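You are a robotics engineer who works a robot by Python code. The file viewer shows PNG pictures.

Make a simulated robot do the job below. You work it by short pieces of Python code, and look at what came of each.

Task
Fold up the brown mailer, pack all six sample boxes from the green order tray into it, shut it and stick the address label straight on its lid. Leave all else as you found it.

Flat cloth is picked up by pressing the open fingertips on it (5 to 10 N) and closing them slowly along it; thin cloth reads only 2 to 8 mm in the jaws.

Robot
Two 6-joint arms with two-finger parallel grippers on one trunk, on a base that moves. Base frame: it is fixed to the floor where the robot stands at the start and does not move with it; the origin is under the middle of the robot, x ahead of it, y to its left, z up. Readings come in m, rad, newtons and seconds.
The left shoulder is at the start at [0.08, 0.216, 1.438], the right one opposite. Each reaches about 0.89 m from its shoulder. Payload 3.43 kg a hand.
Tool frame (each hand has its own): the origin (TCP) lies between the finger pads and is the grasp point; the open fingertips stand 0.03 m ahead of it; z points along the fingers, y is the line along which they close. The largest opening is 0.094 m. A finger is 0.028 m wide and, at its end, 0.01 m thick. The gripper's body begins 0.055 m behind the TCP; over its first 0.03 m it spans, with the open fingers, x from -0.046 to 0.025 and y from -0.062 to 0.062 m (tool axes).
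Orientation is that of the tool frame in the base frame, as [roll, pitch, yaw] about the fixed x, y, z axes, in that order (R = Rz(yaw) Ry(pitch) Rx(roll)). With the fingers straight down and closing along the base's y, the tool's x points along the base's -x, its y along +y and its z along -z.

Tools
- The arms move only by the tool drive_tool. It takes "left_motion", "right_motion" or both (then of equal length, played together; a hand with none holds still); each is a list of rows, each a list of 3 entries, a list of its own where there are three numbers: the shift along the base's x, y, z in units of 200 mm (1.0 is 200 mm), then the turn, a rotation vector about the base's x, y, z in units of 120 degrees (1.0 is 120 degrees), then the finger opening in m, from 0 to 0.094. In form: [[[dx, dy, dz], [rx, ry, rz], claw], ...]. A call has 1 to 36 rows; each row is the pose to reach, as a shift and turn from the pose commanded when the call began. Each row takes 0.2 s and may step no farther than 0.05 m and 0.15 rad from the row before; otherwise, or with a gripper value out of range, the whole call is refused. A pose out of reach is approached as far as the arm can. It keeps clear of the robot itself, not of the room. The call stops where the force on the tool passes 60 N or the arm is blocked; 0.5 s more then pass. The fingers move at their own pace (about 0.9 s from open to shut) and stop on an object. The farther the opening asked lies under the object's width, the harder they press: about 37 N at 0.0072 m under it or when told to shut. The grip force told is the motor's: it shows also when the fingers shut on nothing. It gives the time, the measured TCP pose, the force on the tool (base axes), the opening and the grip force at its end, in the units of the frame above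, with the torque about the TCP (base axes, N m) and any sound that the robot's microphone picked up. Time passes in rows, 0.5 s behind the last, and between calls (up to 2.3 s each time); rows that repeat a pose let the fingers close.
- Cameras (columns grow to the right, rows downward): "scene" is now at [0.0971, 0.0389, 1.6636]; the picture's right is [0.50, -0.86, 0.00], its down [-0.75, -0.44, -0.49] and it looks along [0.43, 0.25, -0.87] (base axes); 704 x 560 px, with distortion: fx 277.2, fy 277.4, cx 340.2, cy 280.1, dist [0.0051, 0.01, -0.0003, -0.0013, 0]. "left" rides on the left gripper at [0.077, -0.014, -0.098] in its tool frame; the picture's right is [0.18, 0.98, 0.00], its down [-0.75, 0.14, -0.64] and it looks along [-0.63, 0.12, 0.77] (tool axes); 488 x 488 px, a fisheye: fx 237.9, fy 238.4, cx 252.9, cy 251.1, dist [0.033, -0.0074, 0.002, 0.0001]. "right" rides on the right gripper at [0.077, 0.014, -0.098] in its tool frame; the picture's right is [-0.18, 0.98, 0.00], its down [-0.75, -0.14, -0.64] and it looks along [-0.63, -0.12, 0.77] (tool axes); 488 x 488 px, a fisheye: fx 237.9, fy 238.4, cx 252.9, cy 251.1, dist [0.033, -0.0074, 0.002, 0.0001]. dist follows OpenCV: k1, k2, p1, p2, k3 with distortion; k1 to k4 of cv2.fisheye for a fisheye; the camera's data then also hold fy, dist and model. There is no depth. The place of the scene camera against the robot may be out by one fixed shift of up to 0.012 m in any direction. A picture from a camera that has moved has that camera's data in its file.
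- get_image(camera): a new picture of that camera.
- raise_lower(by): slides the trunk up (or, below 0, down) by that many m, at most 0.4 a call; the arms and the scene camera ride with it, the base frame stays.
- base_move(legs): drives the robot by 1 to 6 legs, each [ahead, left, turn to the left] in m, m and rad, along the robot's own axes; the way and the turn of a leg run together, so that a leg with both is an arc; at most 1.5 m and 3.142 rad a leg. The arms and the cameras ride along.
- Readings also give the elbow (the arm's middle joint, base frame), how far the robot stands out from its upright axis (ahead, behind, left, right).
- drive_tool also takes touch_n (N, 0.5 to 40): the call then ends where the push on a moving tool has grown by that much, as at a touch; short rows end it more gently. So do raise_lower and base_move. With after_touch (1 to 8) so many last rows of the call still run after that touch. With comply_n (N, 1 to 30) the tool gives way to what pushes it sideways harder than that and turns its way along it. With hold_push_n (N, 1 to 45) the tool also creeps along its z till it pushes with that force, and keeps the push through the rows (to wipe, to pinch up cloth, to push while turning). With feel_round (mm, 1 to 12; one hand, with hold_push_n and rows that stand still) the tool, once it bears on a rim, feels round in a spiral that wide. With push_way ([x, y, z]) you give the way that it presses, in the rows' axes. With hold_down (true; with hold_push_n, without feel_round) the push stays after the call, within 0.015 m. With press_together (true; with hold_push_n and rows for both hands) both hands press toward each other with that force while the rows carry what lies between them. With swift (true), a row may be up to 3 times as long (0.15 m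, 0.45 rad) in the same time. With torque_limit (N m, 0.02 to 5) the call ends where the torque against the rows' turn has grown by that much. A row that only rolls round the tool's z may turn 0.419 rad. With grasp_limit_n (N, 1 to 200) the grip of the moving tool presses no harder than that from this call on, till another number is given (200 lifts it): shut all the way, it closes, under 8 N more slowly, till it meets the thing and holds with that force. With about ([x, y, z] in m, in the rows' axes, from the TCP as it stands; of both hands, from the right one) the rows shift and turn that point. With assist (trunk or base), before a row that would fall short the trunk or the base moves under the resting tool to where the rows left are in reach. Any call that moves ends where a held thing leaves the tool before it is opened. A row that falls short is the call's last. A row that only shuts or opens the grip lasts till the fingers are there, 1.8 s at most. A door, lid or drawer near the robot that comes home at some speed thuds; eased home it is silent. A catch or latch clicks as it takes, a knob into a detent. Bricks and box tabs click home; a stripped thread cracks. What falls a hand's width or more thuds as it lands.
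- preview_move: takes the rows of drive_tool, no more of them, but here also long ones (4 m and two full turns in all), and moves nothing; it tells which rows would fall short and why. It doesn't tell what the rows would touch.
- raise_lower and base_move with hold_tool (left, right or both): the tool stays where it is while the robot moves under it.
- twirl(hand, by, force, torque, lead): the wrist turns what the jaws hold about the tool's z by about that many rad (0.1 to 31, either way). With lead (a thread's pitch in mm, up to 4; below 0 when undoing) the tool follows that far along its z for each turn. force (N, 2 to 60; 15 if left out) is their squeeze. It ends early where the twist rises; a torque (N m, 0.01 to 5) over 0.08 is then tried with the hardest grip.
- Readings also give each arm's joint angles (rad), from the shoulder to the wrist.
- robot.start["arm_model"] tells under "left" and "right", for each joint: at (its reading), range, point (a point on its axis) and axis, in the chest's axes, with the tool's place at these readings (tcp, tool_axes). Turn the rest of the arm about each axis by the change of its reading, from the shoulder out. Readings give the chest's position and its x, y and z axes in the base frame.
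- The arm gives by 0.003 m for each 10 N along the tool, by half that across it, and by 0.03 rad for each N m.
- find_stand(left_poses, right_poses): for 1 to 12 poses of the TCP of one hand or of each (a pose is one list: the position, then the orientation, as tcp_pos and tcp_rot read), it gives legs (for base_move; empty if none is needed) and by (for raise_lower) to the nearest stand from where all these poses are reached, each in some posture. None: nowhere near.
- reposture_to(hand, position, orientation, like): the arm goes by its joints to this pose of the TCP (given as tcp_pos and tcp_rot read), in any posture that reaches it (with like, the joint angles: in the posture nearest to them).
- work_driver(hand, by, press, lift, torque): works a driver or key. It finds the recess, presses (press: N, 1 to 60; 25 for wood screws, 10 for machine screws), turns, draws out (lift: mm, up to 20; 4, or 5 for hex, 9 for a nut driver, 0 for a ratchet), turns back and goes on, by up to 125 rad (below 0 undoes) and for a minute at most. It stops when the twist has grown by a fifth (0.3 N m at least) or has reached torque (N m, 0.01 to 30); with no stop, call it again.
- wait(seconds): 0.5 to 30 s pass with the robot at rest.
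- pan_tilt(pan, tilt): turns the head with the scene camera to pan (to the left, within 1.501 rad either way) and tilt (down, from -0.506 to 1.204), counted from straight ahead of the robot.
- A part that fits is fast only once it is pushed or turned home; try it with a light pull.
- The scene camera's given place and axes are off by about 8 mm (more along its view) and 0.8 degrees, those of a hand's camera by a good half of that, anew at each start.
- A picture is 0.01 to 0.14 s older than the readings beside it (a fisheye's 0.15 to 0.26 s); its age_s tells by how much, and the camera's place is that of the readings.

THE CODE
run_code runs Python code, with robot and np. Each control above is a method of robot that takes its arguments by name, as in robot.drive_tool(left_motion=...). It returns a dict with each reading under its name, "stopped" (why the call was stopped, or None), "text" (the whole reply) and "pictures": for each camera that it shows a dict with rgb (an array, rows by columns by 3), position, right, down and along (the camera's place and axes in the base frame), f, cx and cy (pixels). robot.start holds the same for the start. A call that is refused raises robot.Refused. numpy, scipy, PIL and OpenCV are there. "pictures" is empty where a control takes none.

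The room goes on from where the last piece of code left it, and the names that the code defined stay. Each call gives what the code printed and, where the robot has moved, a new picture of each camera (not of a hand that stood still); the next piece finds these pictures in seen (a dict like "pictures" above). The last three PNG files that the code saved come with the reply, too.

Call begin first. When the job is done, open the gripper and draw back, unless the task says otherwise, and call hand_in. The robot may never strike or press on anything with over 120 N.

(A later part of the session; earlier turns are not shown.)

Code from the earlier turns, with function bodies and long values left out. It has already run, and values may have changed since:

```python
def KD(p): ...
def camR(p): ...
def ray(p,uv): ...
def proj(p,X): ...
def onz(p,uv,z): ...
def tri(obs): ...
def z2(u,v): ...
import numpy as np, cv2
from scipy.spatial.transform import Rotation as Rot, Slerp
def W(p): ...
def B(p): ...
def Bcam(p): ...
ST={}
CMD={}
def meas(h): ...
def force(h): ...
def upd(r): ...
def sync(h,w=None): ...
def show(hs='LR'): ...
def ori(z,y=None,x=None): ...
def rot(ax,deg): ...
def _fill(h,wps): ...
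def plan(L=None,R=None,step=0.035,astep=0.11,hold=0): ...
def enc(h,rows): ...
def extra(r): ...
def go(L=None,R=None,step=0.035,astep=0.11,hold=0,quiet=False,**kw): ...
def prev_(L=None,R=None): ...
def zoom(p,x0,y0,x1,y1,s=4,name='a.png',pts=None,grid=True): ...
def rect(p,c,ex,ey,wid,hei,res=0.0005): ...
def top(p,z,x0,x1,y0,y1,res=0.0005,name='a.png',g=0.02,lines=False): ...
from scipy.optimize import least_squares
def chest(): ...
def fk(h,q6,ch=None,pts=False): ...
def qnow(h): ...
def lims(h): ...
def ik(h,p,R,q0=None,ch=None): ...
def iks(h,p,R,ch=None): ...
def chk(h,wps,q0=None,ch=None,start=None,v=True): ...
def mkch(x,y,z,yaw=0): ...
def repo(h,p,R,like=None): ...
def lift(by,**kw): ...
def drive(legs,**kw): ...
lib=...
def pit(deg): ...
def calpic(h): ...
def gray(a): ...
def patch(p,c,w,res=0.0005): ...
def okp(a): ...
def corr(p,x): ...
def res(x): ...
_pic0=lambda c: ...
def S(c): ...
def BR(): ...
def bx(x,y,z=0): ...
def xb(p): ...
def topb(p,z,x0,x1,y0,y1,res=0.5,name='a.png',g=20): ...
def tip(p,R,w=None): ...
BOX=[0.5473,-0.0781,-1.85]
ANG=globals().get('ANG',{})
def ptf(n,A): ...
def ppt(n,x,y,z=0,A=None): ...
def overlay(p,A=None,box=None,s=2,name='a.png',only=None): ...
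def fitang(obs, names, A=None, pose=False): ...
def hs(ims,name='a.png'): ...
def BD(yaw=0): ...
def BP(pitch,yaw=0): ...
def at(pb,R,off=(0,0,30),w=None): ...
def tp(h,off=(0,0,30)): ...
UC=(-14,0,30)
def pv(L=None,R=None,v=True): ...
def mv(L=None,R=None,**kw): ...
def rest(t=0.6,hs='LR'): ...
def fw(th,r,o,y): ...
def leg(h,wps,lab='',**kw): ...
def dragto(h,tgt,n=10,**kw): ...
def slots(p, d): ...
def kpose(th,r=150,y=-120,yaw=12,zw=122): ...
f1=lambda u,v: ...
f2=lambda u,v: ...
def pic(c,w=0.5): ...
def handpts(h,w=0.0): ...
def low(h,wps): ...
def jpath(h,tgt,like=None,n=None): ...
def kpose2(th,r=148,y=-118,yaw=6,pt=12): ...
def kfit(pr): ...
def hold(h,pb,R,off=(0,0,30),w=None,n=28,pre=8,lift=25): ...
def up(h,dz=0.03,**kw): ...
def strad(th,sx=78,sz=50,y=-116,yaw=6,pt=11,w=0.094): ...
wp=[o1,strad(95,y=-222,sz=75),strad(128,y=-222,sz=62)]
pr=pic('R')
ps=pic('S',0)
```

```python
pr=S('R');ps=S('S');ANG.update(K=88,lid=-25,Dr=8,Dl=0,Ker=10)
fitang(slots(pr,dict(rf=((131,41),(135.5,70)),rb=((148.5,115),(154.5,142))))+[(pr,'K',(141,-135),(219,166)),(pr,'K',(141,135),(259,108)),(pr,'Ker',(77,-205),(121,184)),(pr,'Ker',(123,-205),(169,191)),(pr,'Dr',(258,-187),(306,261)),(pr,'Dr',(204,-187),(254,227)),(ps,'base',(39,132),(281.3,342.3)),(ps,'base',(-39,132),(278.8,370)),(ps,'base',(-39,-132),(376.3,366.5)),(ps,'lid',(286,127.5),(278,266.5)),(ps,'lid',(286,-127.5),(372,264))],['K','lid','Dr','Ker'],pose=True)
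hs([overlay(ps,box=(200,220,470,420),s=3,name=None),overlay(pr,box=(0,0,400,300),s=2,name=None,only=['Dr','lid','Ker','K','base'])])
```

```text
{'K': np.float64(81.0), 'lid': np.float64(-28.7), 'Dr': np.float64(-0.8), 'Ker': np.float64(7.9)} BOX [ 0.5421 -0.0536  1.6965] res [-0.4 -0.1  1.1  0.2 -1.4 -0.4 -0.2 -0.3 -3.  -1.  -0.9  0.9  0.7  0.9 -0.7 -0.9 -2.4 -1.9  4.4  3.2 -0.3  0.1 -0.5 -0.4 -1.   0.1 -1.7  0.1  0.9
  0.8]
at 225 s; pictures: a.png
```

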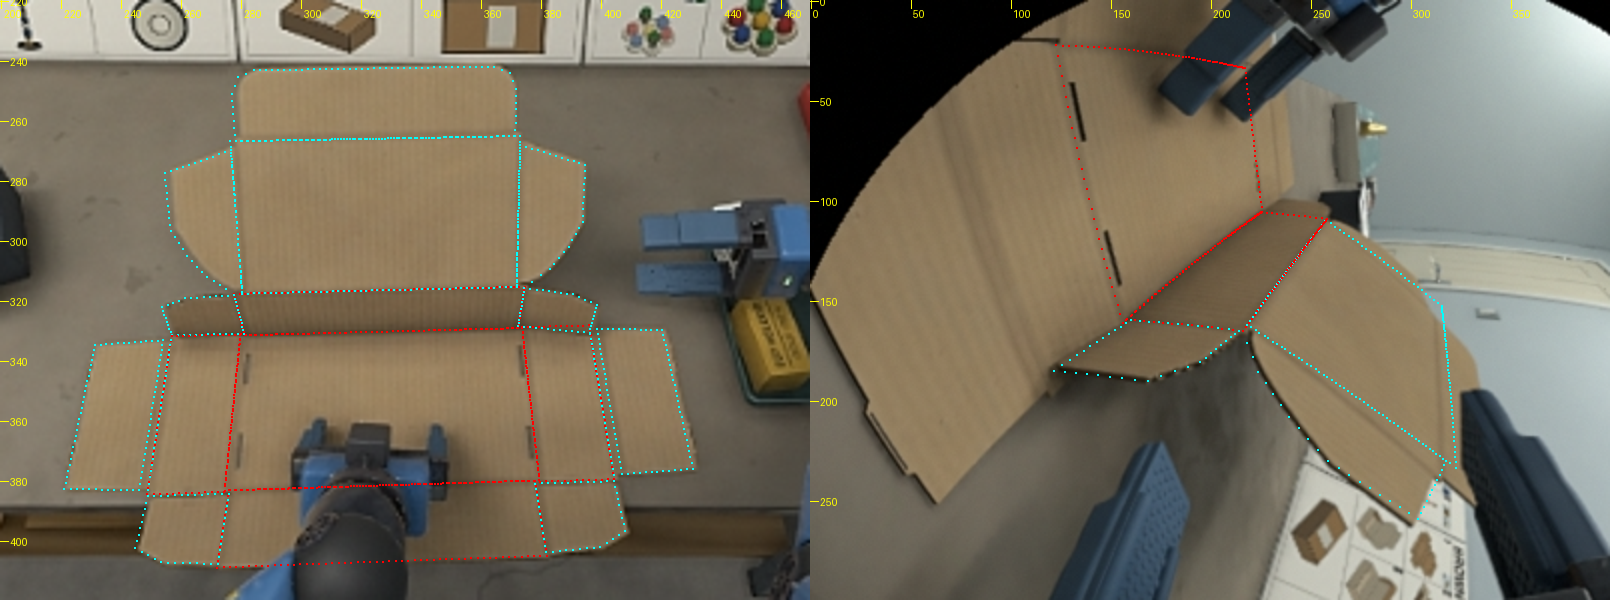

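```python
up('L',0.03)
mv(L=[([0.50,0.06,0.90],BP(55),0.0)],quiet=True)
wr=jpath('R',([0.60,-0.27,0.92],BP(55,85),0.06));mv(R=wr,quiet=True)
lift(0.08);drive([[-0.13,0.03,0]])
def fpath(y):
    w=[at(fw(t,68,1,y)+[17,0,-17],BP(45),UC) for t in (15,25,35,45)]+[at(fw(t,r,1,y),BP(45),UC) for t,r in((55,47),(65,50),(75,52),(85,54),(95,55),(105,56),(115,57),(126,57))]
    return w
pre=[at((-175,30,70),BP(48),UC,0),at((-175,30,-16),BP(45),UC),at((-124,30,-16),BP(45),UC)]
pv(L=pre+fpath(30));pv(R=[at((22,-25,90),BD(90)),at((22,-25,0),BD(90))])
```

```text
Traceback (most recent call last):
  File "code49", line 4, in <module>
    wr=jpath('R',([0.60,-0.27,0.92],BP(55,85),0.06));mv(R=wr,quiet=True)
AssertionError: no ik
at 227 s; pictures: scene, left
```

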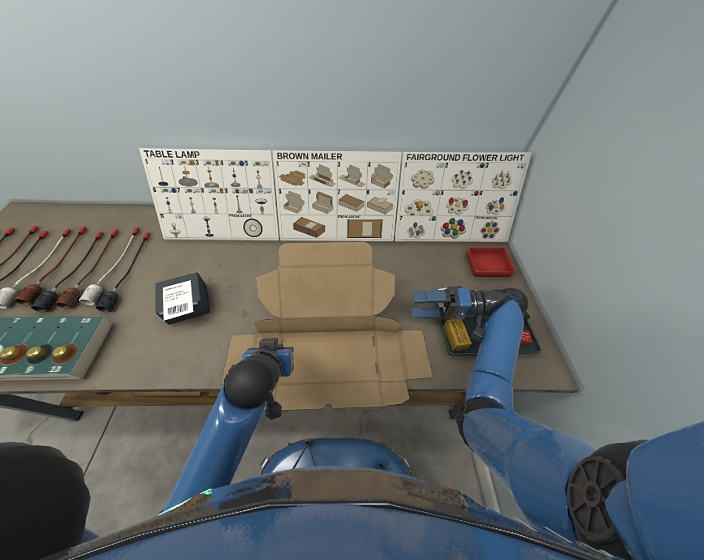

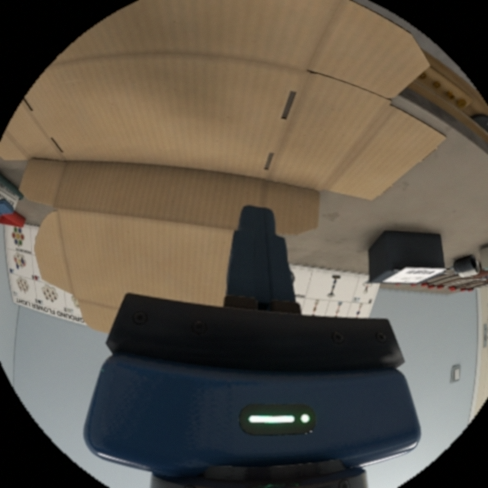

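```python
lift(0.08);drive([[-0.13,0.03,0]])
wr=jpath('R',at((10,-110,100),BD(90),w=0.06));mv(R=wr,quiet=True)
def fpath(y):
    w=[at(fw(t,68,1,y)+[17,0,-17],BP(45),UC) for t in (15,25,35,45)]+[at(fw(t,r,1,y),BP(45),UC) for t,r in((55,47),(65,50),(75,52),(85,54),(95,55),(105,56),(115,57),(126,57))]
    return w
pre=[at((-175,35,70),BP(48),UC,0),at((-175,35,-16),BP(45),UC),at((-124,35,-16),BP(45),UC)]
pv(L=pre+fpath(35));pv(R=[at((22,-20,90),BD(90)),at((22,-20,0),BD(90))])
pr=pic('R');overlay(pr,box=(0,0,488,330),s=2.2)
```

```text
[] chest [ 0.1485 -0.0804  1.3677]
t 228.8 stopped: None 
  L p [0.5026 0.0608 0.9678] z [ 0.56  0.01 -0.83] y [-0.03  1.   -0.  ] F [ 0.3 -0.   0. ] T [-0.01 -0.01  0.04] w 0.0003 g 28.7 err [0. 0. 0.] q [-0.46 -0.44  2.49 -0.26 -1.52  0.43]
  R p [ 0.6318 -0.3095  0.967 ] z [ 0.06  0.98 -0.19] y [-0.12  0.19  0.97] F [-0.1 -1.   0.1] T [-0.04  0.02  0.02] w 0.0938 g 0.1 err [0. 0. 0.] q [ 0.51  0.25  1.38  1.39 -2.01 -0.16]
[] chest [ 0.0189 -0.0495  1.3668] head 0.004699999999999982 [0.526, 0.376, 0.346, 0.484]
t 230.7 stopped: None 
  L p [0.3723 0.0904 0.9686] z [ 0.56  0.01 -0.83] y [-0.03  1.   -0.  ] F [ 0.5 -0.   0.6] T [-0.01 -0.02  0.  ] w 0.0003 g 28.1 err [0. 0. 0.] q [-0.46 -0.44  2.49 -0.26 -1.52  0.43]
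  R p [ 0.5027 -0.2806  0.9676] z [ 0.06  0.98 -0.19] y [-0.12  0.19  0.97] F [-0.1 -0.9  0. ] T [-0.01  0.    0.04] w 0.0938 g 0.1 err [0. 0. 0.] q [ 0.51  0.25  1.38  1.39 -2.01 -0.16]
  jpath R [ 0.51  0.24  1.39  1.39 -1.99 -0.15] -> [-0.22  0.33  1.54  0.   -1.87 -1.38] hand box [ 0.395 -0.512  0.837] [ 0.627 -0.115  1.13 ]
  preview: left hand would fall short: row 1, 2 (row 1: the arm would meet the robot's body; short by 0.004 m and 0.0 rad; another posture of the arm reaches the last pose; with assist the robot looks for a place from which the rows are in reach)
  preview: every row is in reach
at 236 s; pictures: scene, right, left, a.png
```

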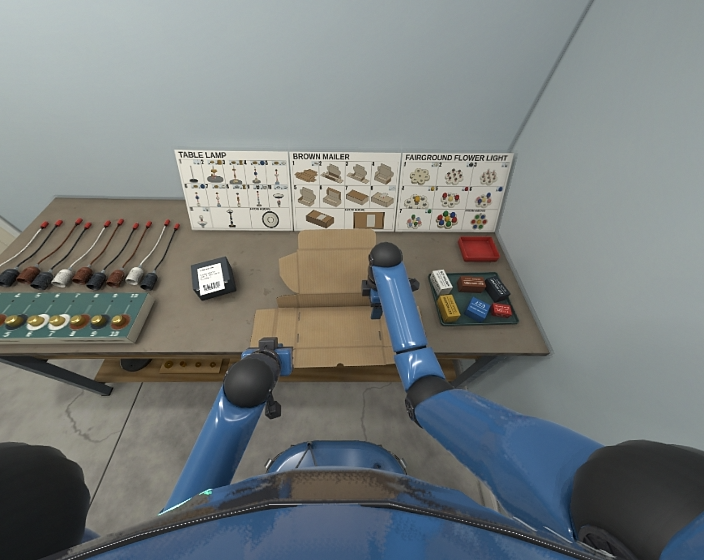

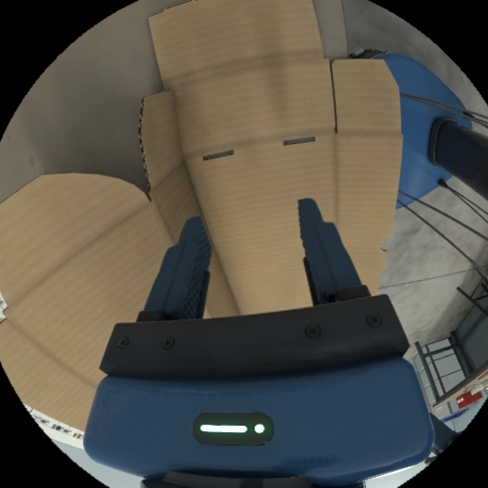

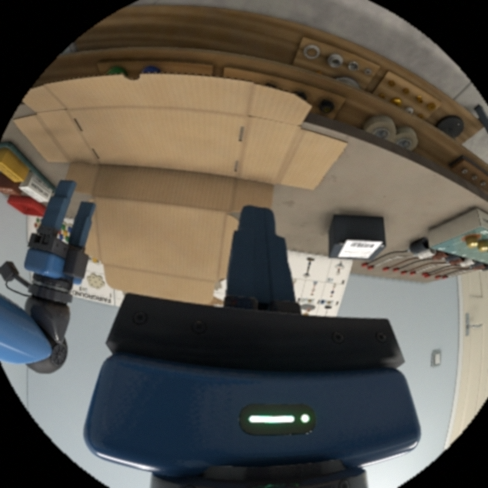

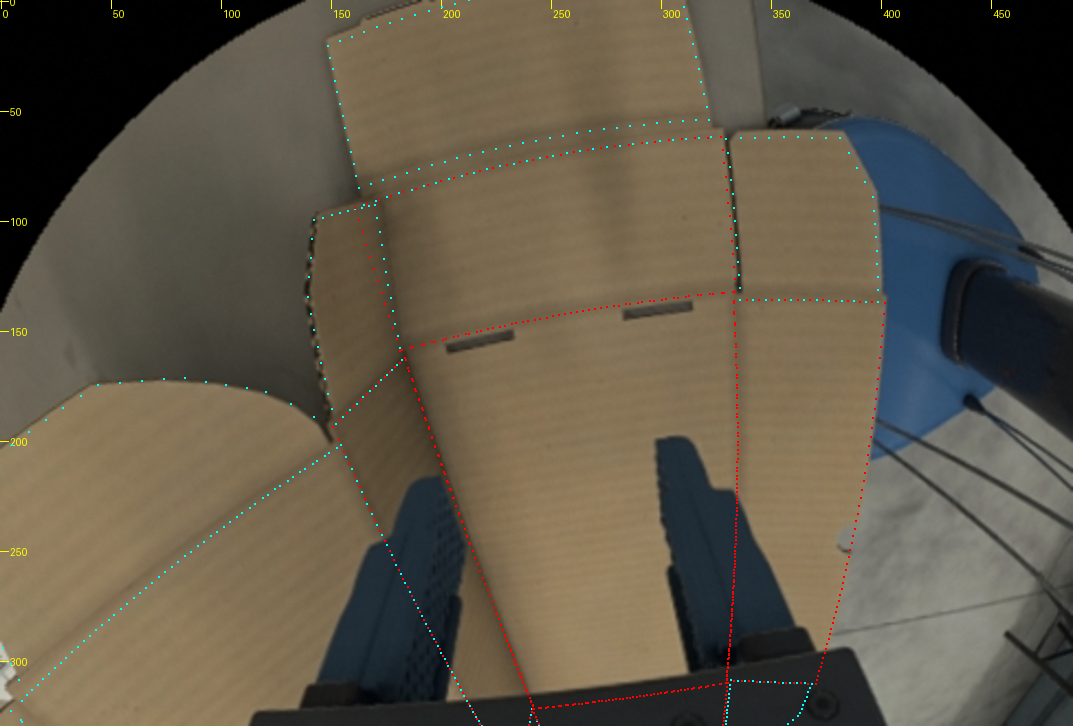

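```python
pre=[at((-158,60,70),BP(50),UC,0),at((-158,60,-14),BP(46),UC),at((-124,60,-14),BP(45),UC)]
assert pv(L=pre+fpath(60))
mv(L=pre,quiet=True)
mv(R=[at((22,15,90),BD(90))],quiet=True)
hold('R',(22,15,2),BD(90),n=35)
w=fpath(60)
leg('L',w[:4],45,step=0.008);leg('L',w[4:8],85,step=0.008)
pr=pic('R');ANG['F']=83;overlay(pr,box=(0,0,488,330),s=2.2)
```

```text
preview: every row is in reach
  >> ["stopped in row 5 (right hand): the force on the tool changed by as much as was asked; the commanded pose now lies on the row's line, as far along as the tool got"]
hold R [19.9 17.3  2.2] [-7.1 -5.5 35.6]
45 F [-2.4  1.9 -3.5] T [-0.    0.04  0.05] err [-3.6 -1.2  0.8] other F [-6.2 -7.  33.8]
85 F [-5.   0.1 -1.5] T [-0.02  0.07  0.  ] err [-4.8 -0.2  1.9] other F [-3.3 -4.4 32.8]
at 251 s; pictures: scene, right, left, a.png
```

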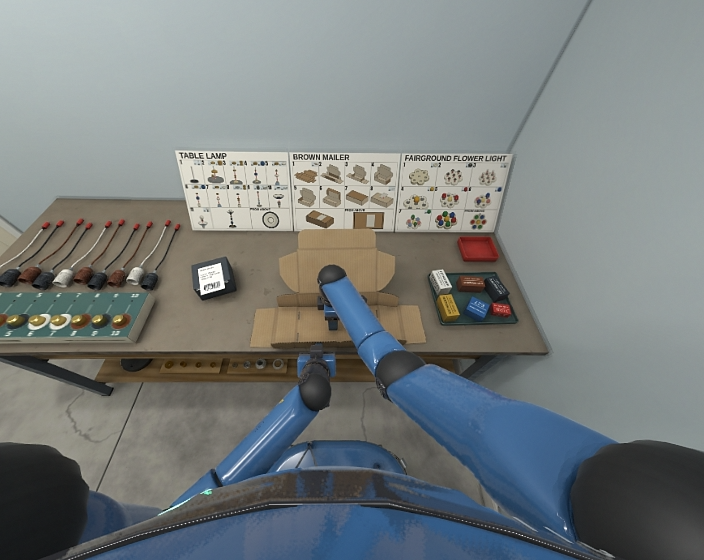

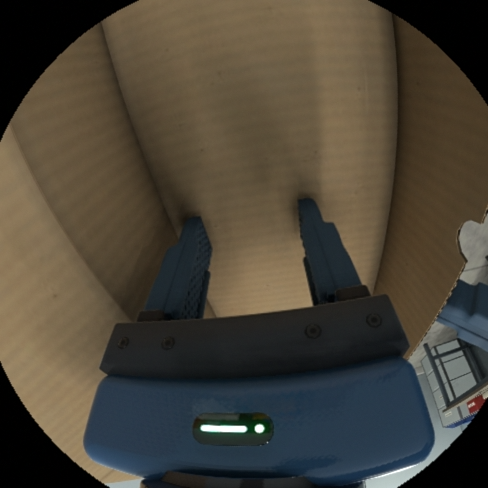

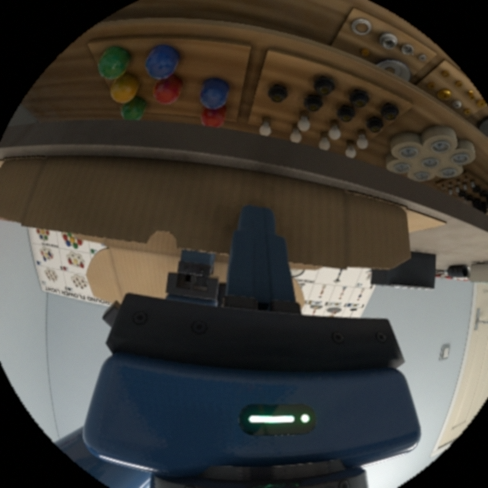

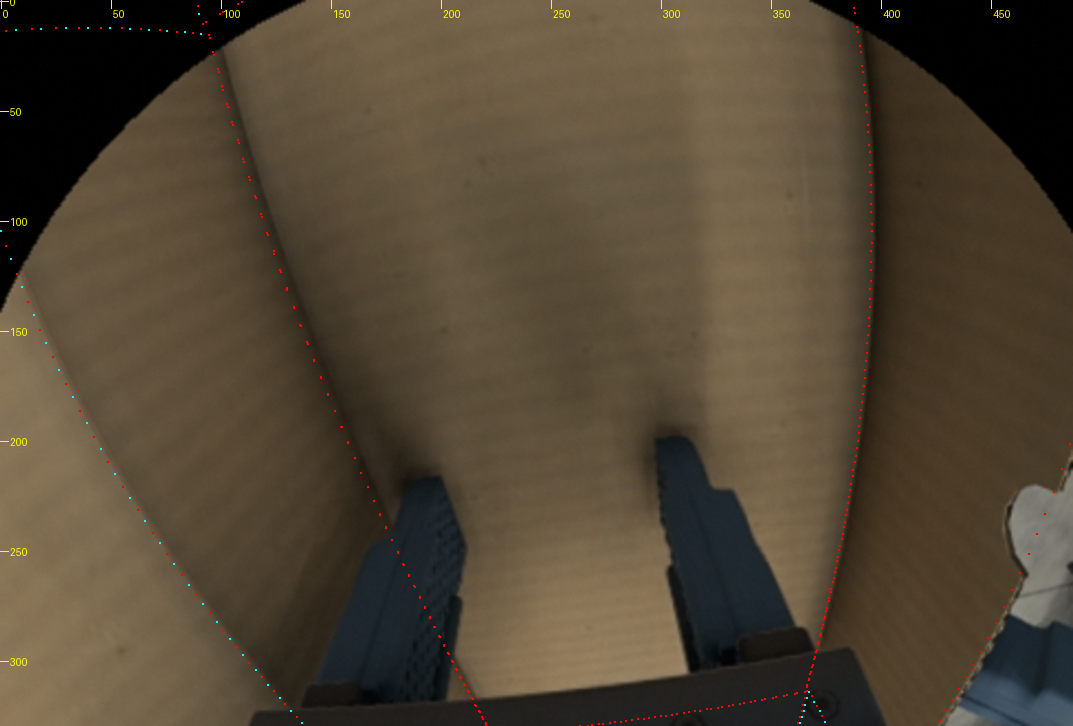

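```python
leg('L',[at(fw(t,r,1,60),BP(46),UC) for t,r in((95,55),(105,56),(115,57),(122,57),(129,57))],129,step=0.008)
p1=pic('R')
leg('L',[at(fw(t,r,1,60),BP(46),UC) for t,r in((115,57),(100,56),(85,55),(70,58))],70,step=0.012)
pr=pic('R')
hs([overlay(p1,dict(ANG,F=126),box=(200,0,488,330),s=2.2,name=None,only=['F']),overlay(pr,dict(ANG,F=90),box=(200,0,488,330),s=2.2,name=None,only=['F'])])
```

```text
129 F [-5.3 -1.4  1.2] T [-0.03  0.01 -0.04] err [-4.6 -0.9  3.7] other F [-2.3 -4.2 34. ]
70 F [-0.5  0.8  0.2] T [ 0.02  0.02 -0.04] err [-0.5 -1.6  1.1] other F [-3.4 -3.9 36.6]
at 257 s; pictures: scene, left, a.png
```

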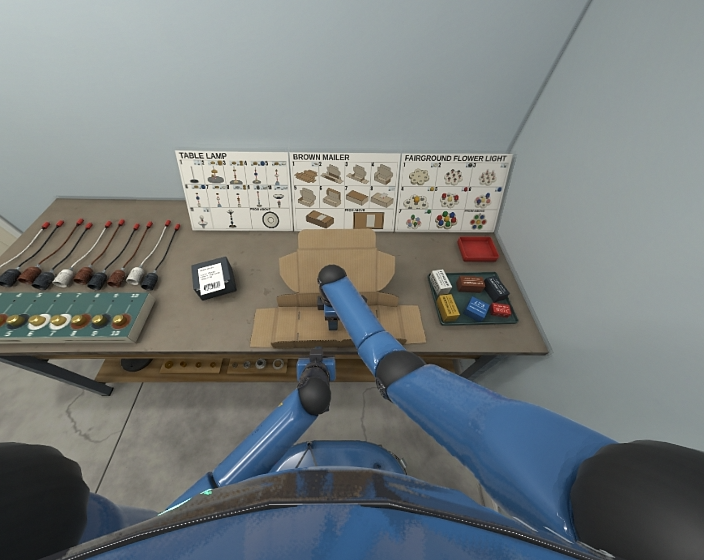

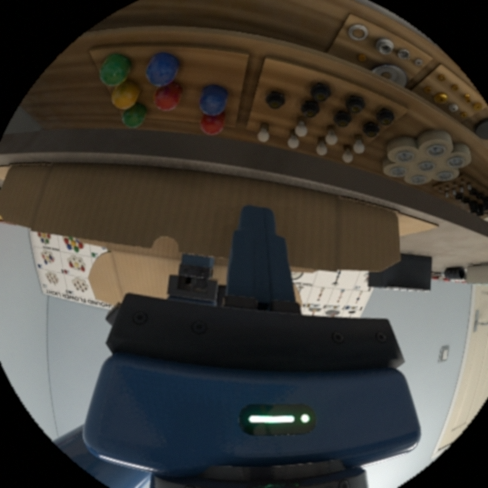

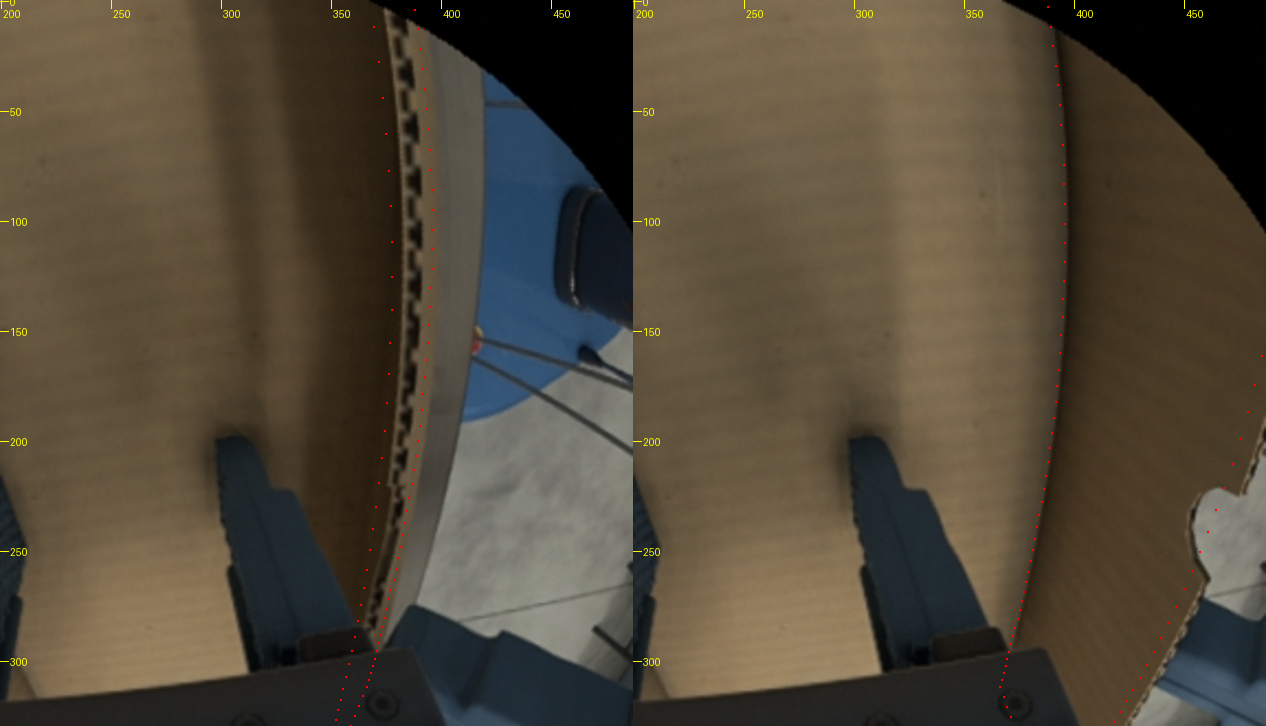

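```python
lib7=r'''
def slots(p,d):
    o=[]
    for k,(a,b) in d.items():
        y=132 if k[0]=='l' else -132; xs=(-54.3,-23.7) if k[1]=='f' else (23.7,54.3)
        if a: o.append((p,'base',(xs[0],y),a))
        if b: o.append((p,'base',(xs[1],y),b))
    return o
def leg(h,wps,lab='',**kw):
    go(**{h:wps},hold=3,quiet=True,**kw); print(lab,'F',(force(h)@BR()).round(1),'err',((meas(h)[0]-CMD[h][0])*1000).round(1),'other F',force('L' if h=='R' else 'R').round(1))
    if ST['r']['stopped']: raise RuntimeError('stopped')
def hold(h,pb,R,off=(0,0,30),w=None,n=28,pre=8,lift=25):
    pb=np.array(pb,float)
    mv(**{h:[at(pb+[0,0,lift],R,off,w)]},hold=1,quiet=True);go(**{h:[at(pb+[0,0,pre],R,off)]},quiet=True)
    go(**{h:[at(pb+[0,0,-8],R,off)]},step=0.003,touch_n=4,quiet=True)
    go(**{h:[(None,)]},hold=5,hold_push_n=n,push_way=[0,0,-1],hold_down=True,quiet=True);print('hold',h,tp(h,off),force(h).round(1))
def up(h,dz=0.03,**kw): go(**{h:[(CMD[h][0]+[0,0,dz],)]},quiet=True,**kw)
TIPC=np.array([(x,y,0) for x in(-14,14) for y in(-9,9)],float)
def push(n,xy,A,R,gap=0,side=-1):
    # shut fingertip against panel n (outer face: side=-1) at flat point xy, with angles A
    A=dict(ANG,**A);Rp,t=ptf(n,A);nn=Rp[:,2]*side;P=Rp@np.array([*xy,1.5*side])+t
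    h=((TIPC@(BR().T@R).T)@(-nn)).max()
    return at(P+nn*(h+gap),R)
def camup(pitch,yaw): return BP(pitch,yaw)@rot('z',180)
def earpath(n,angs,R,r=50,h=24,gap=0):
    s=1 if n[-1]=='l' else -1; x=(74+h)*(1 if n[0]=='K' else -1)
    return [push(n,(x,s*(135+r)),{n:a},R,gap) for a in angs]
def raised(w,dz=0.07,ww=None): return (w[0]+[0,0,dz],w[1],ww)
'''
open('lib7.py','w').write(lib7); exec(lib7)
lib=lib.replace("ex=[l for l in ex if 'joints allow' not in l]","ex=[l for l in ex if 'joints allow' not in l and 'changed by as much as was asked' not in l]")
open('lib.py','w').write(lib); 
exec(lib[lib.index('def go('):lib.index('def prev_')])
ANG.update(F=86,Kel=0,Fel=0,Fer=0)
RE=camup(52,-80)
s0=earpath('Fel',[0],RE,gap=10)[0]
up('R',0.02);hold('R',(5,-25,2),BD(90),n=25,lift=15)
mv(L=[at((-150,90,110),BP(55))],quiet=True)
for q in iks('L',*raised(s0)[:2]): print(q)
wl=jpath('L',raised(s0,0.09))
chk('L',wl+[s0]+earpath('Fel',range(0,125,15),RE))
k0=earpath('Kel',[0],RE,gap=10)[0]
chk('L',wl+[raised(k0),k0]+earpath('Kel',range(0,125,15),RE))
pv(L=wl+[s0]+earpath('Fel',range(0,125,30),RE)+[raised(k0),k0]+earpath('Kel',range(0,125,30),RE))
```

```text
hold R [  5.3 -26.    2.9] [-1.6 -4.5 24.3]
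[ 0.3228 -0.069   1.8608 -2.4596  1.821  -1.5259]
[ 0.3228 -0.0689  1.8609  0.682  -1.8213  1.6158]
  jpath L [-0.71 -0.4   2.22 -0.41 -1.36  0.73] -> [ 0.32 -0.06  1.92  0.69 -1.87  1.66] hand box [ 0.207 -0.031  0.825] [0.492 0.326 1.116]
L maxerr 0.0000 at 15 / 25 qmin [-0.65 -0.38  1.46 -0.33 -1.87  0.8 ] qmax [ 0.32  0.11  2.2   0.69 -1.4   1.66] end [ 0.12  0.1   1.46  0.66 -1.52  1.64] elbow minz 1.004 maxdq 0.11
L maxerr 0.0000 at 0 / 29 qmin [-0.65 -0.38  0.76 -0.33 -1.87  0.8 ] qmax [ 0.32  0.56  2.2   0.69 -1.38  1.66] end [ 0.1   0.26  1.27  0.66 -1.48  1.62] elbow minz 1.004 maxdq 0.21
  preview: every row is in reach
at 262 s; pictures: scene, right, left
```

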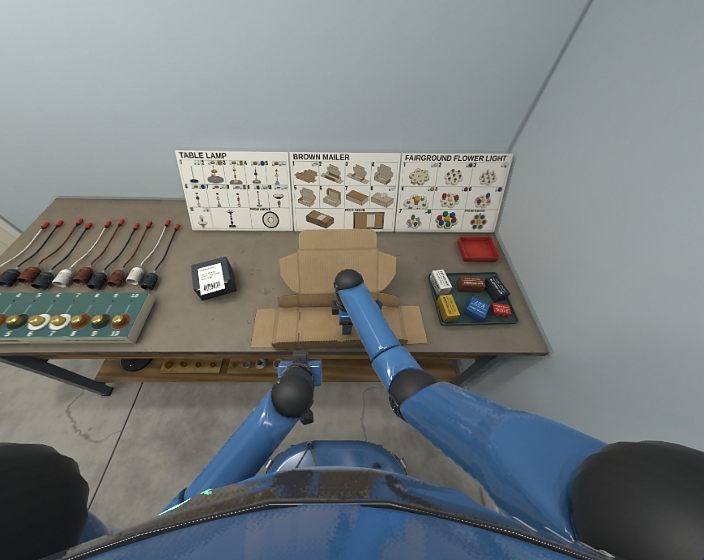

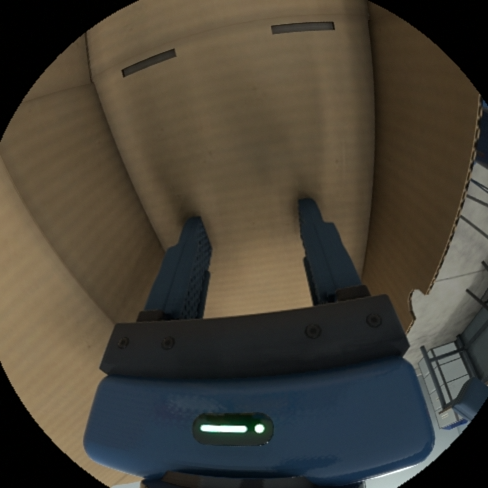

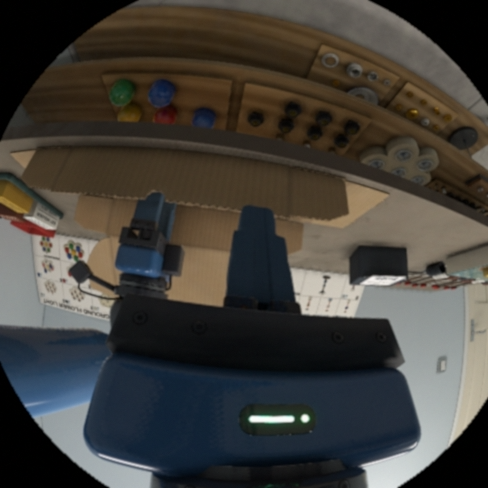

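```python
mv(L=wl,quiet=True);mv(L=[s0],quiet=True,step=0.02)
p0=pic('L')
leg('L',earpath('Fel',[0,15,30,45,60],RE),60,step=0.008)
leg('L',earpath('Fel',[72,84,96,108,122],RE),122,step=0.008)
p1=pic('L')
leg('L',earpath('Fel',[108,92,76,60],RE),60,step=0.012)
p2=pic('L')
on=['Fel','F','Sl','base']
hs([overlay(p,dict(ANG,Fel=a),box=(80,40,400,320),s=1.7,name=None,only=on) for p,a in((p0,0),(p1,120),(p2,85))])
```

```text
60 F [-0.8  0.5  0.1] err [0.7 0.6 1.8] other F [-1.7 -3.4 24.5]
122 F [-0.1  1.7  0.7] err [-0.1  0.   1.4] other F [-1.5 -2.7 24.8]
60 F [-0.  -0.5 -0.5] err [-0.1 -0.2  0.2] other F [-1.5 -2.9 25.3]
at 278 s; pictures: scene, left, a.png
```

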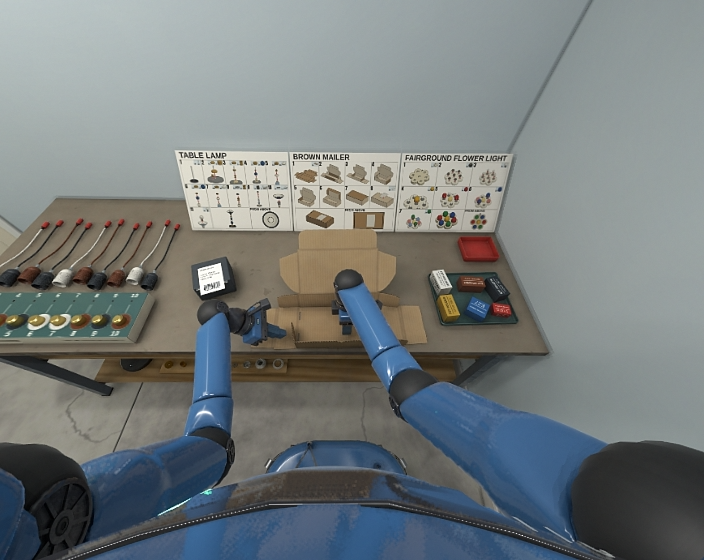

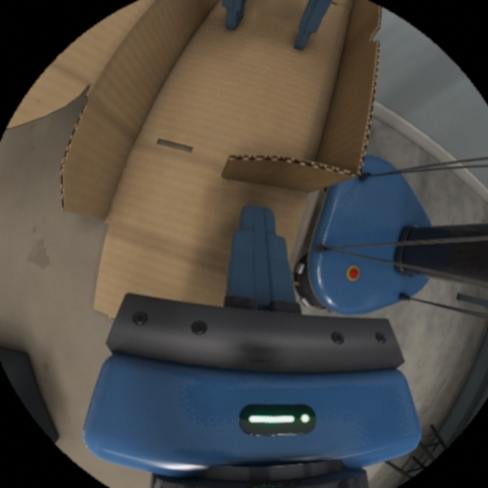

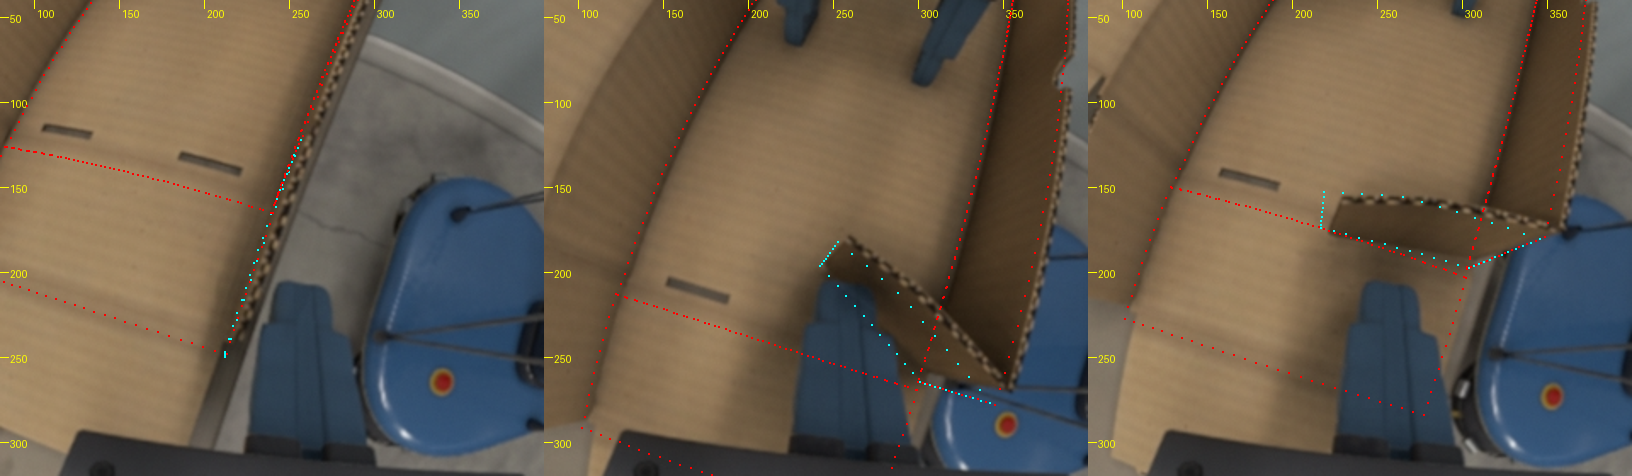

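```python
ANG['Fel']=85
fitang([(p2,'Fel',(-77,205),(222,177)),(p2,'Fel',(-123,205),(229,156)),(p2,'F',(-142,135),(360,173)),(p2,'K',(141,135),(88,95)),(p2,'Kel',(77,205),(108,218)),(p2,'Kel',(123,205),(63,207))]+slots(p2,dict(lb=((192.5,149),(157.5,141.5)))),['Fel','F','K','Kel'],pose=True)
k0=earpath('Kel',[0],RE,gap=9)[0]
mv(L=[raised(CMD['L'],0.075),at((60,240,100),RE),at((108,225,60),RE),k0],quiet=True,step=0.02)
p0=pic('L')
leg('L',earpath('Kel',[0,15,30,45,60],RE),60,step=0.008)
leg('L',earpath('Kel',[72,84,96,108,123],RE),122,step=0.008)
p1=pic('L')
leg('L',earpath('Kel',[108,92,76,60],RE),60,step=0.012)
p2=pic('L')
on=['Fel','Kel','K','Sl','base']
hs([overlay(p,dict(ANG,Kel=a),box=(80,40,420,320),s=1.6,name=None,only=on) for p,a in((p0,0),(p1,120),(p2,85))])
```

```text
{'Fel': np.float64(77.9), 'F': np.float64(83.1), 'K': np.float64(79.2), 'Kel': np.float64(0.8)} BOX [ 0.5388 -0.0607  1.4205] res [-0.8 -0.8  0.1  0.5 -0.2  0.1 -1.1 -0.4 -1.8  0.   1.3  1.1  0.8  0.2  1.5 -1.4]
60 F [2.1 1.1 0.5] err [-0.2  1.1  2.2] other F [-4.5 -2.  24.9]
122 F [-0.4  2.1  0. ] err [-0.5  0.2  0.7] other F [-4.4 -2.6 25.5]
60 F [-0.4  0.1 -1.3] err [0.3 0.4 1. ] other F [-3.8 -2.1 24.9]
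at 291 s; pictures: scene, left, a.png
```

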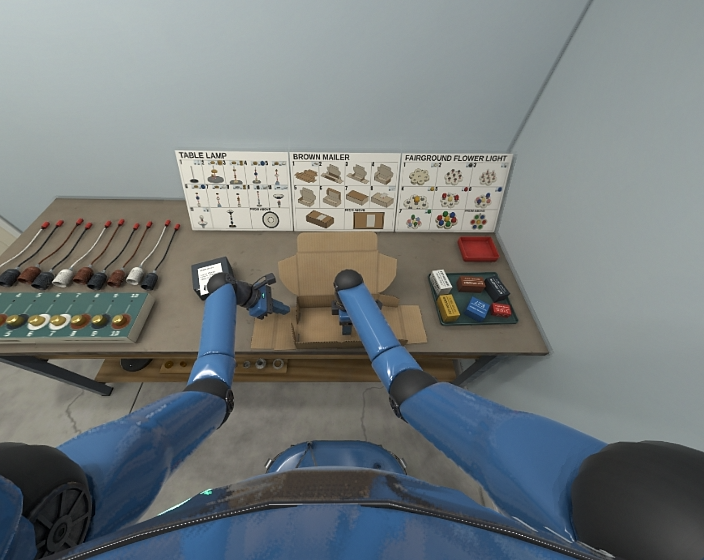

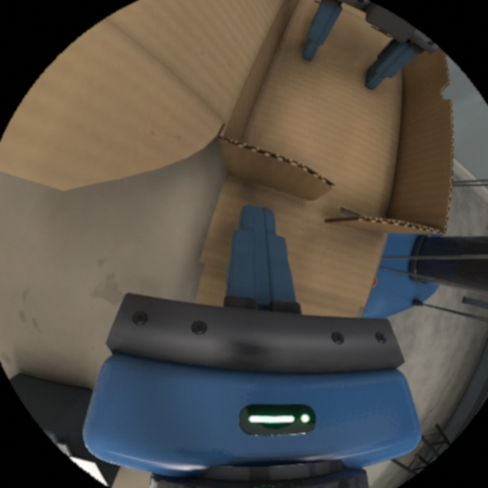

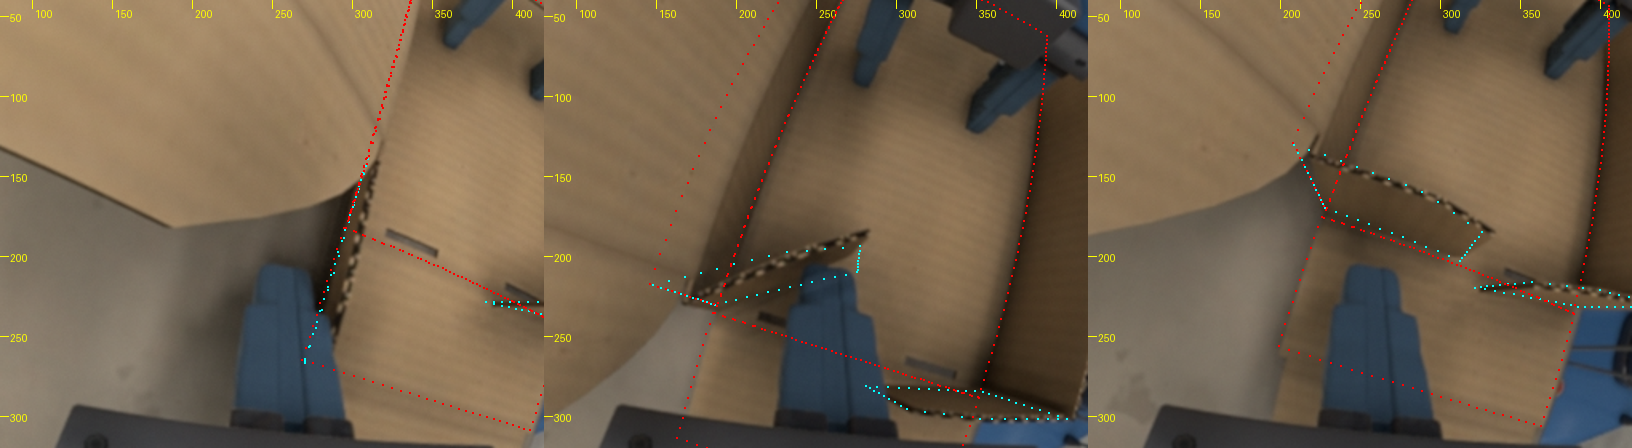

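```python
ANG.update(Kel=87,K=84)
w=earpath('Fel',[60,75,90,105,121],RE)
mv(L=[at((10,185,30),RE),w[0]],quiet=True,step=0.02)
leg('L',w[1:],121,step=0.008);leg('L',earpath('Fel',[105,90,75,60],RE)+[at((-10,185,40),RE)],60,step=0.012)
ANG['Fel']=85
p2=pic('L')
# swap hands
up('R',0.01,step=0.005)
mv(R=[at((5,-25,100),BD(90)),at((0,-150,120),BD(90),w=0.0)],L=[at((-10,185,110),RE),at((-10,170,130),RE)],quiet=True)
RE_R=camup(52,80)
s0=earpath('Fer',[0],RE_R,gap=10)[0]
wr=jpath('R',raised(s0,0.10));wl=jpath('L',at((0,60,105),BD(-90),w=0.06))
pv(R=wr);pv(L=wl)
overlay(p2,box=(80,40,420,320),s=2,only=on)
```

```text
121 F [ 0.9  1.1 -0.3] err [-1.7  0.7  0.6] other F [-4.5 -2.2 25.4]
60 F [ 0.1  0.6 -0.6] err [-0.3 -0.   1. ] other F [-3.  -3.4 25.4]
  jpath R [-0.12  0.29  1.67  0.   -1.95 -1.47] -> [ 0.37 -0.02  1.9   0.7  -1.95  1.6 ] hand box [ 0.363 -0.448  0.859] [ 0.607 -0.161  1.149]
  jpath L [ 0.21  0.15  1.72  0.69 -1.82  1.76] -> [-0.36  0.34  1.54  0.   -1.88 -1.18] hand box [ 0.43  -0.049  0.85 ] [0.617 0.301 1.135]
  preview: right hand would fall short: row 13 (row 13: joint 5 at its end (1 is at the shoulder); short by 0.009 m and 5.655 rad; another posture of the arm reaches the last pose; with assist the robot looks for a place from which the rows are in reach)
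  preview: left hand would fall short: row 12 (row 12: joint 6 at its end (1 is at the shoulder); short by 0.005 m and 2.025 rad; another posture of the arm reaches the last pose; with assist the robot looks for a place from which the rows are in reach)
at 302 s; pictures: scene, right, left, a.png
```

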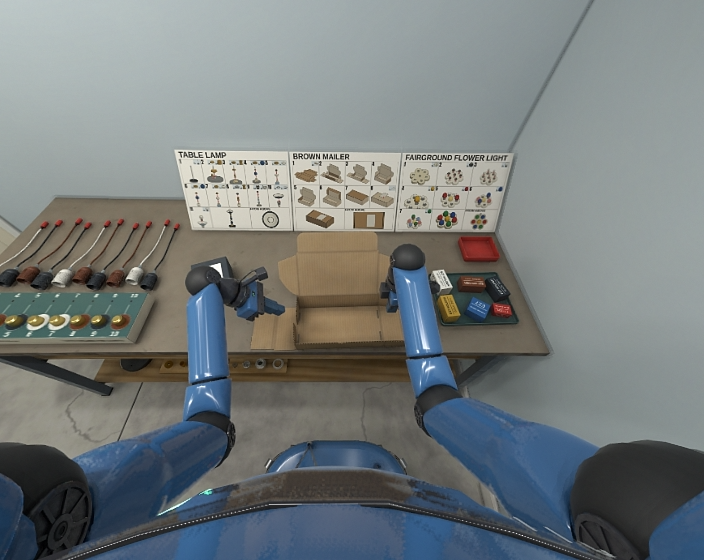

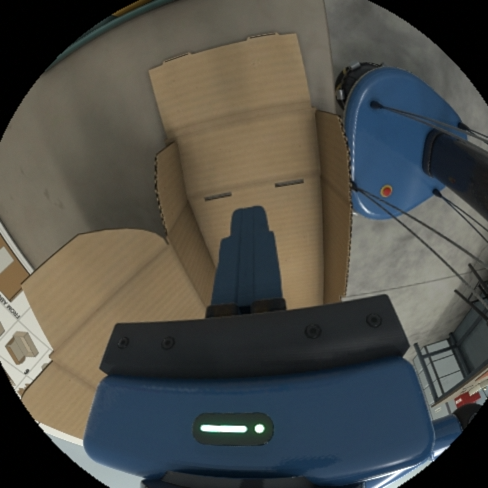

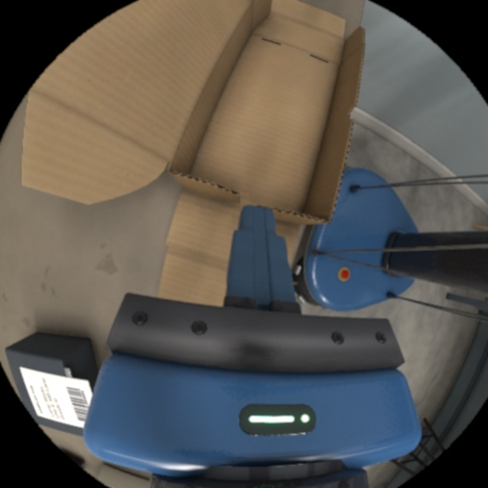

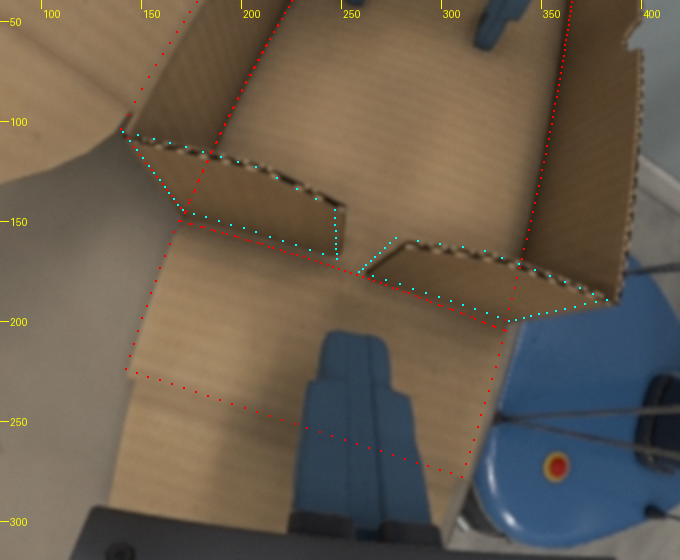

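```python
lib8=r'''
def enc(h,rows):
    p0,R0,_=CMD[h];out=[];last=np.zeros(3)
    for p,R,w in rows:
        rv=Rot.from_matrix(R@R0.T).as_rotvec();n=np.linalg.norm(rv)
        if n>1.5:
            alt=rv*(1-2*np.pi/n)
            if np.linalg.norm(alt-last)<np.linalg.norm(rv-last): rv=alt
        last=rv;out.append([(W(p-p0)/0.2).tolist(),(W(rv)/(2*np.pi/3)).tolist(),float(np.clip(w,0,0.094))])
    return out
def autopose(ps_,rng=14,apply=True,thr=0.6):
    got=[];res=0.5
    T=np.ones((int(44/res),int(14/res)),np.float32);T[int(7/res):int(37/res),int(4.7/res):int(9.4/res)]=0;T=cv2.GaussianBlur(T,(0,0),1.5)
    for p in ps_:
        for x in(-39,39):
            for y in(-132,132):
                c=bx(x,y,2);d=c-p['position']
                if d@p['along']<0.3*np.linalg.norm(d): continue
                a=rect(p,c,BR()@[0,-1,0],BR()@[-1,0,0],(14+2*rng)/1000,(44+2*rng)/1000,res/1000)
                g=a[...,0].astype(np.float32);m=cv2.matchTemplate(g,T,cv2.TM_CCOEFF_NORMED);_,v,_,(u,w)=cv2.minMaxLoc(m);o=(m.shape[0]-1)/2
                if v>thr: got.append((x,y,-(w-o)*res,-(u-o)*res,round(v,2),1/np.linalg.norm(d)))
    if not got: print('no slots');return
    G=np.array(got);wt=G[:,5]/G[:,5].max()
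    f=lambda q:np.r_[wt*(q[0]-np.radians(q[2])*G[:,1]-G[:,2]),wt*(q[1]+np.radians(q[2])*G[:,0]-G[:,3]),q[2]*0.3]
    q=least_squares(f,np.zeros(3),loss='soft_l1').x
    if apply:
        c=bx(q[0],q[1]);BOX[:]=[c[0],c[1],BOX[2]+q[2]]
    print('slots',G[:,:5].tolist(),'shift',q.round(1),'BOX',np.round(BOX,4))
'''
open('lib8.py','w').write(lib8); exec(lib8)
mv(R=wr,quiet=True);mv(L=wl,quiet=True)
mv(L=[at((5,25,95),BD(-90))],quiet=True)
hold('L',(5,25,2),BD(-90),n=20)
pr=pic('R');pl=pic('L',0);autopose([pr,pl])
on=['Fer','Ker','F','K','Sr','base']
overlay(pr,box=(40,20,440,320),s=2.2,only=on)
```

```text
hold L [ 4.8 24.8  2.6] [-3.9  4.  19. ]
slots [[-39.0, -132.0, 2.0, 2.5, 0.92], [-39.0, 132.0, -3.5, 2.0, 0.72], [39.0, -132.0, 3.5, 3.5, 0.92], [39.0, 132.0, -7.5, 5.5, 0.61], [-39.0, 132.0, -1.5, 2.0, 0.78], [39.0, 132.0, -0.0, 3.5, 0.74]] shift [0.8 2.9 0.9] BOX [ 0.5395 -0.0578  2.3034]
at 324 s; pictures: scene, right, left, a.png
```

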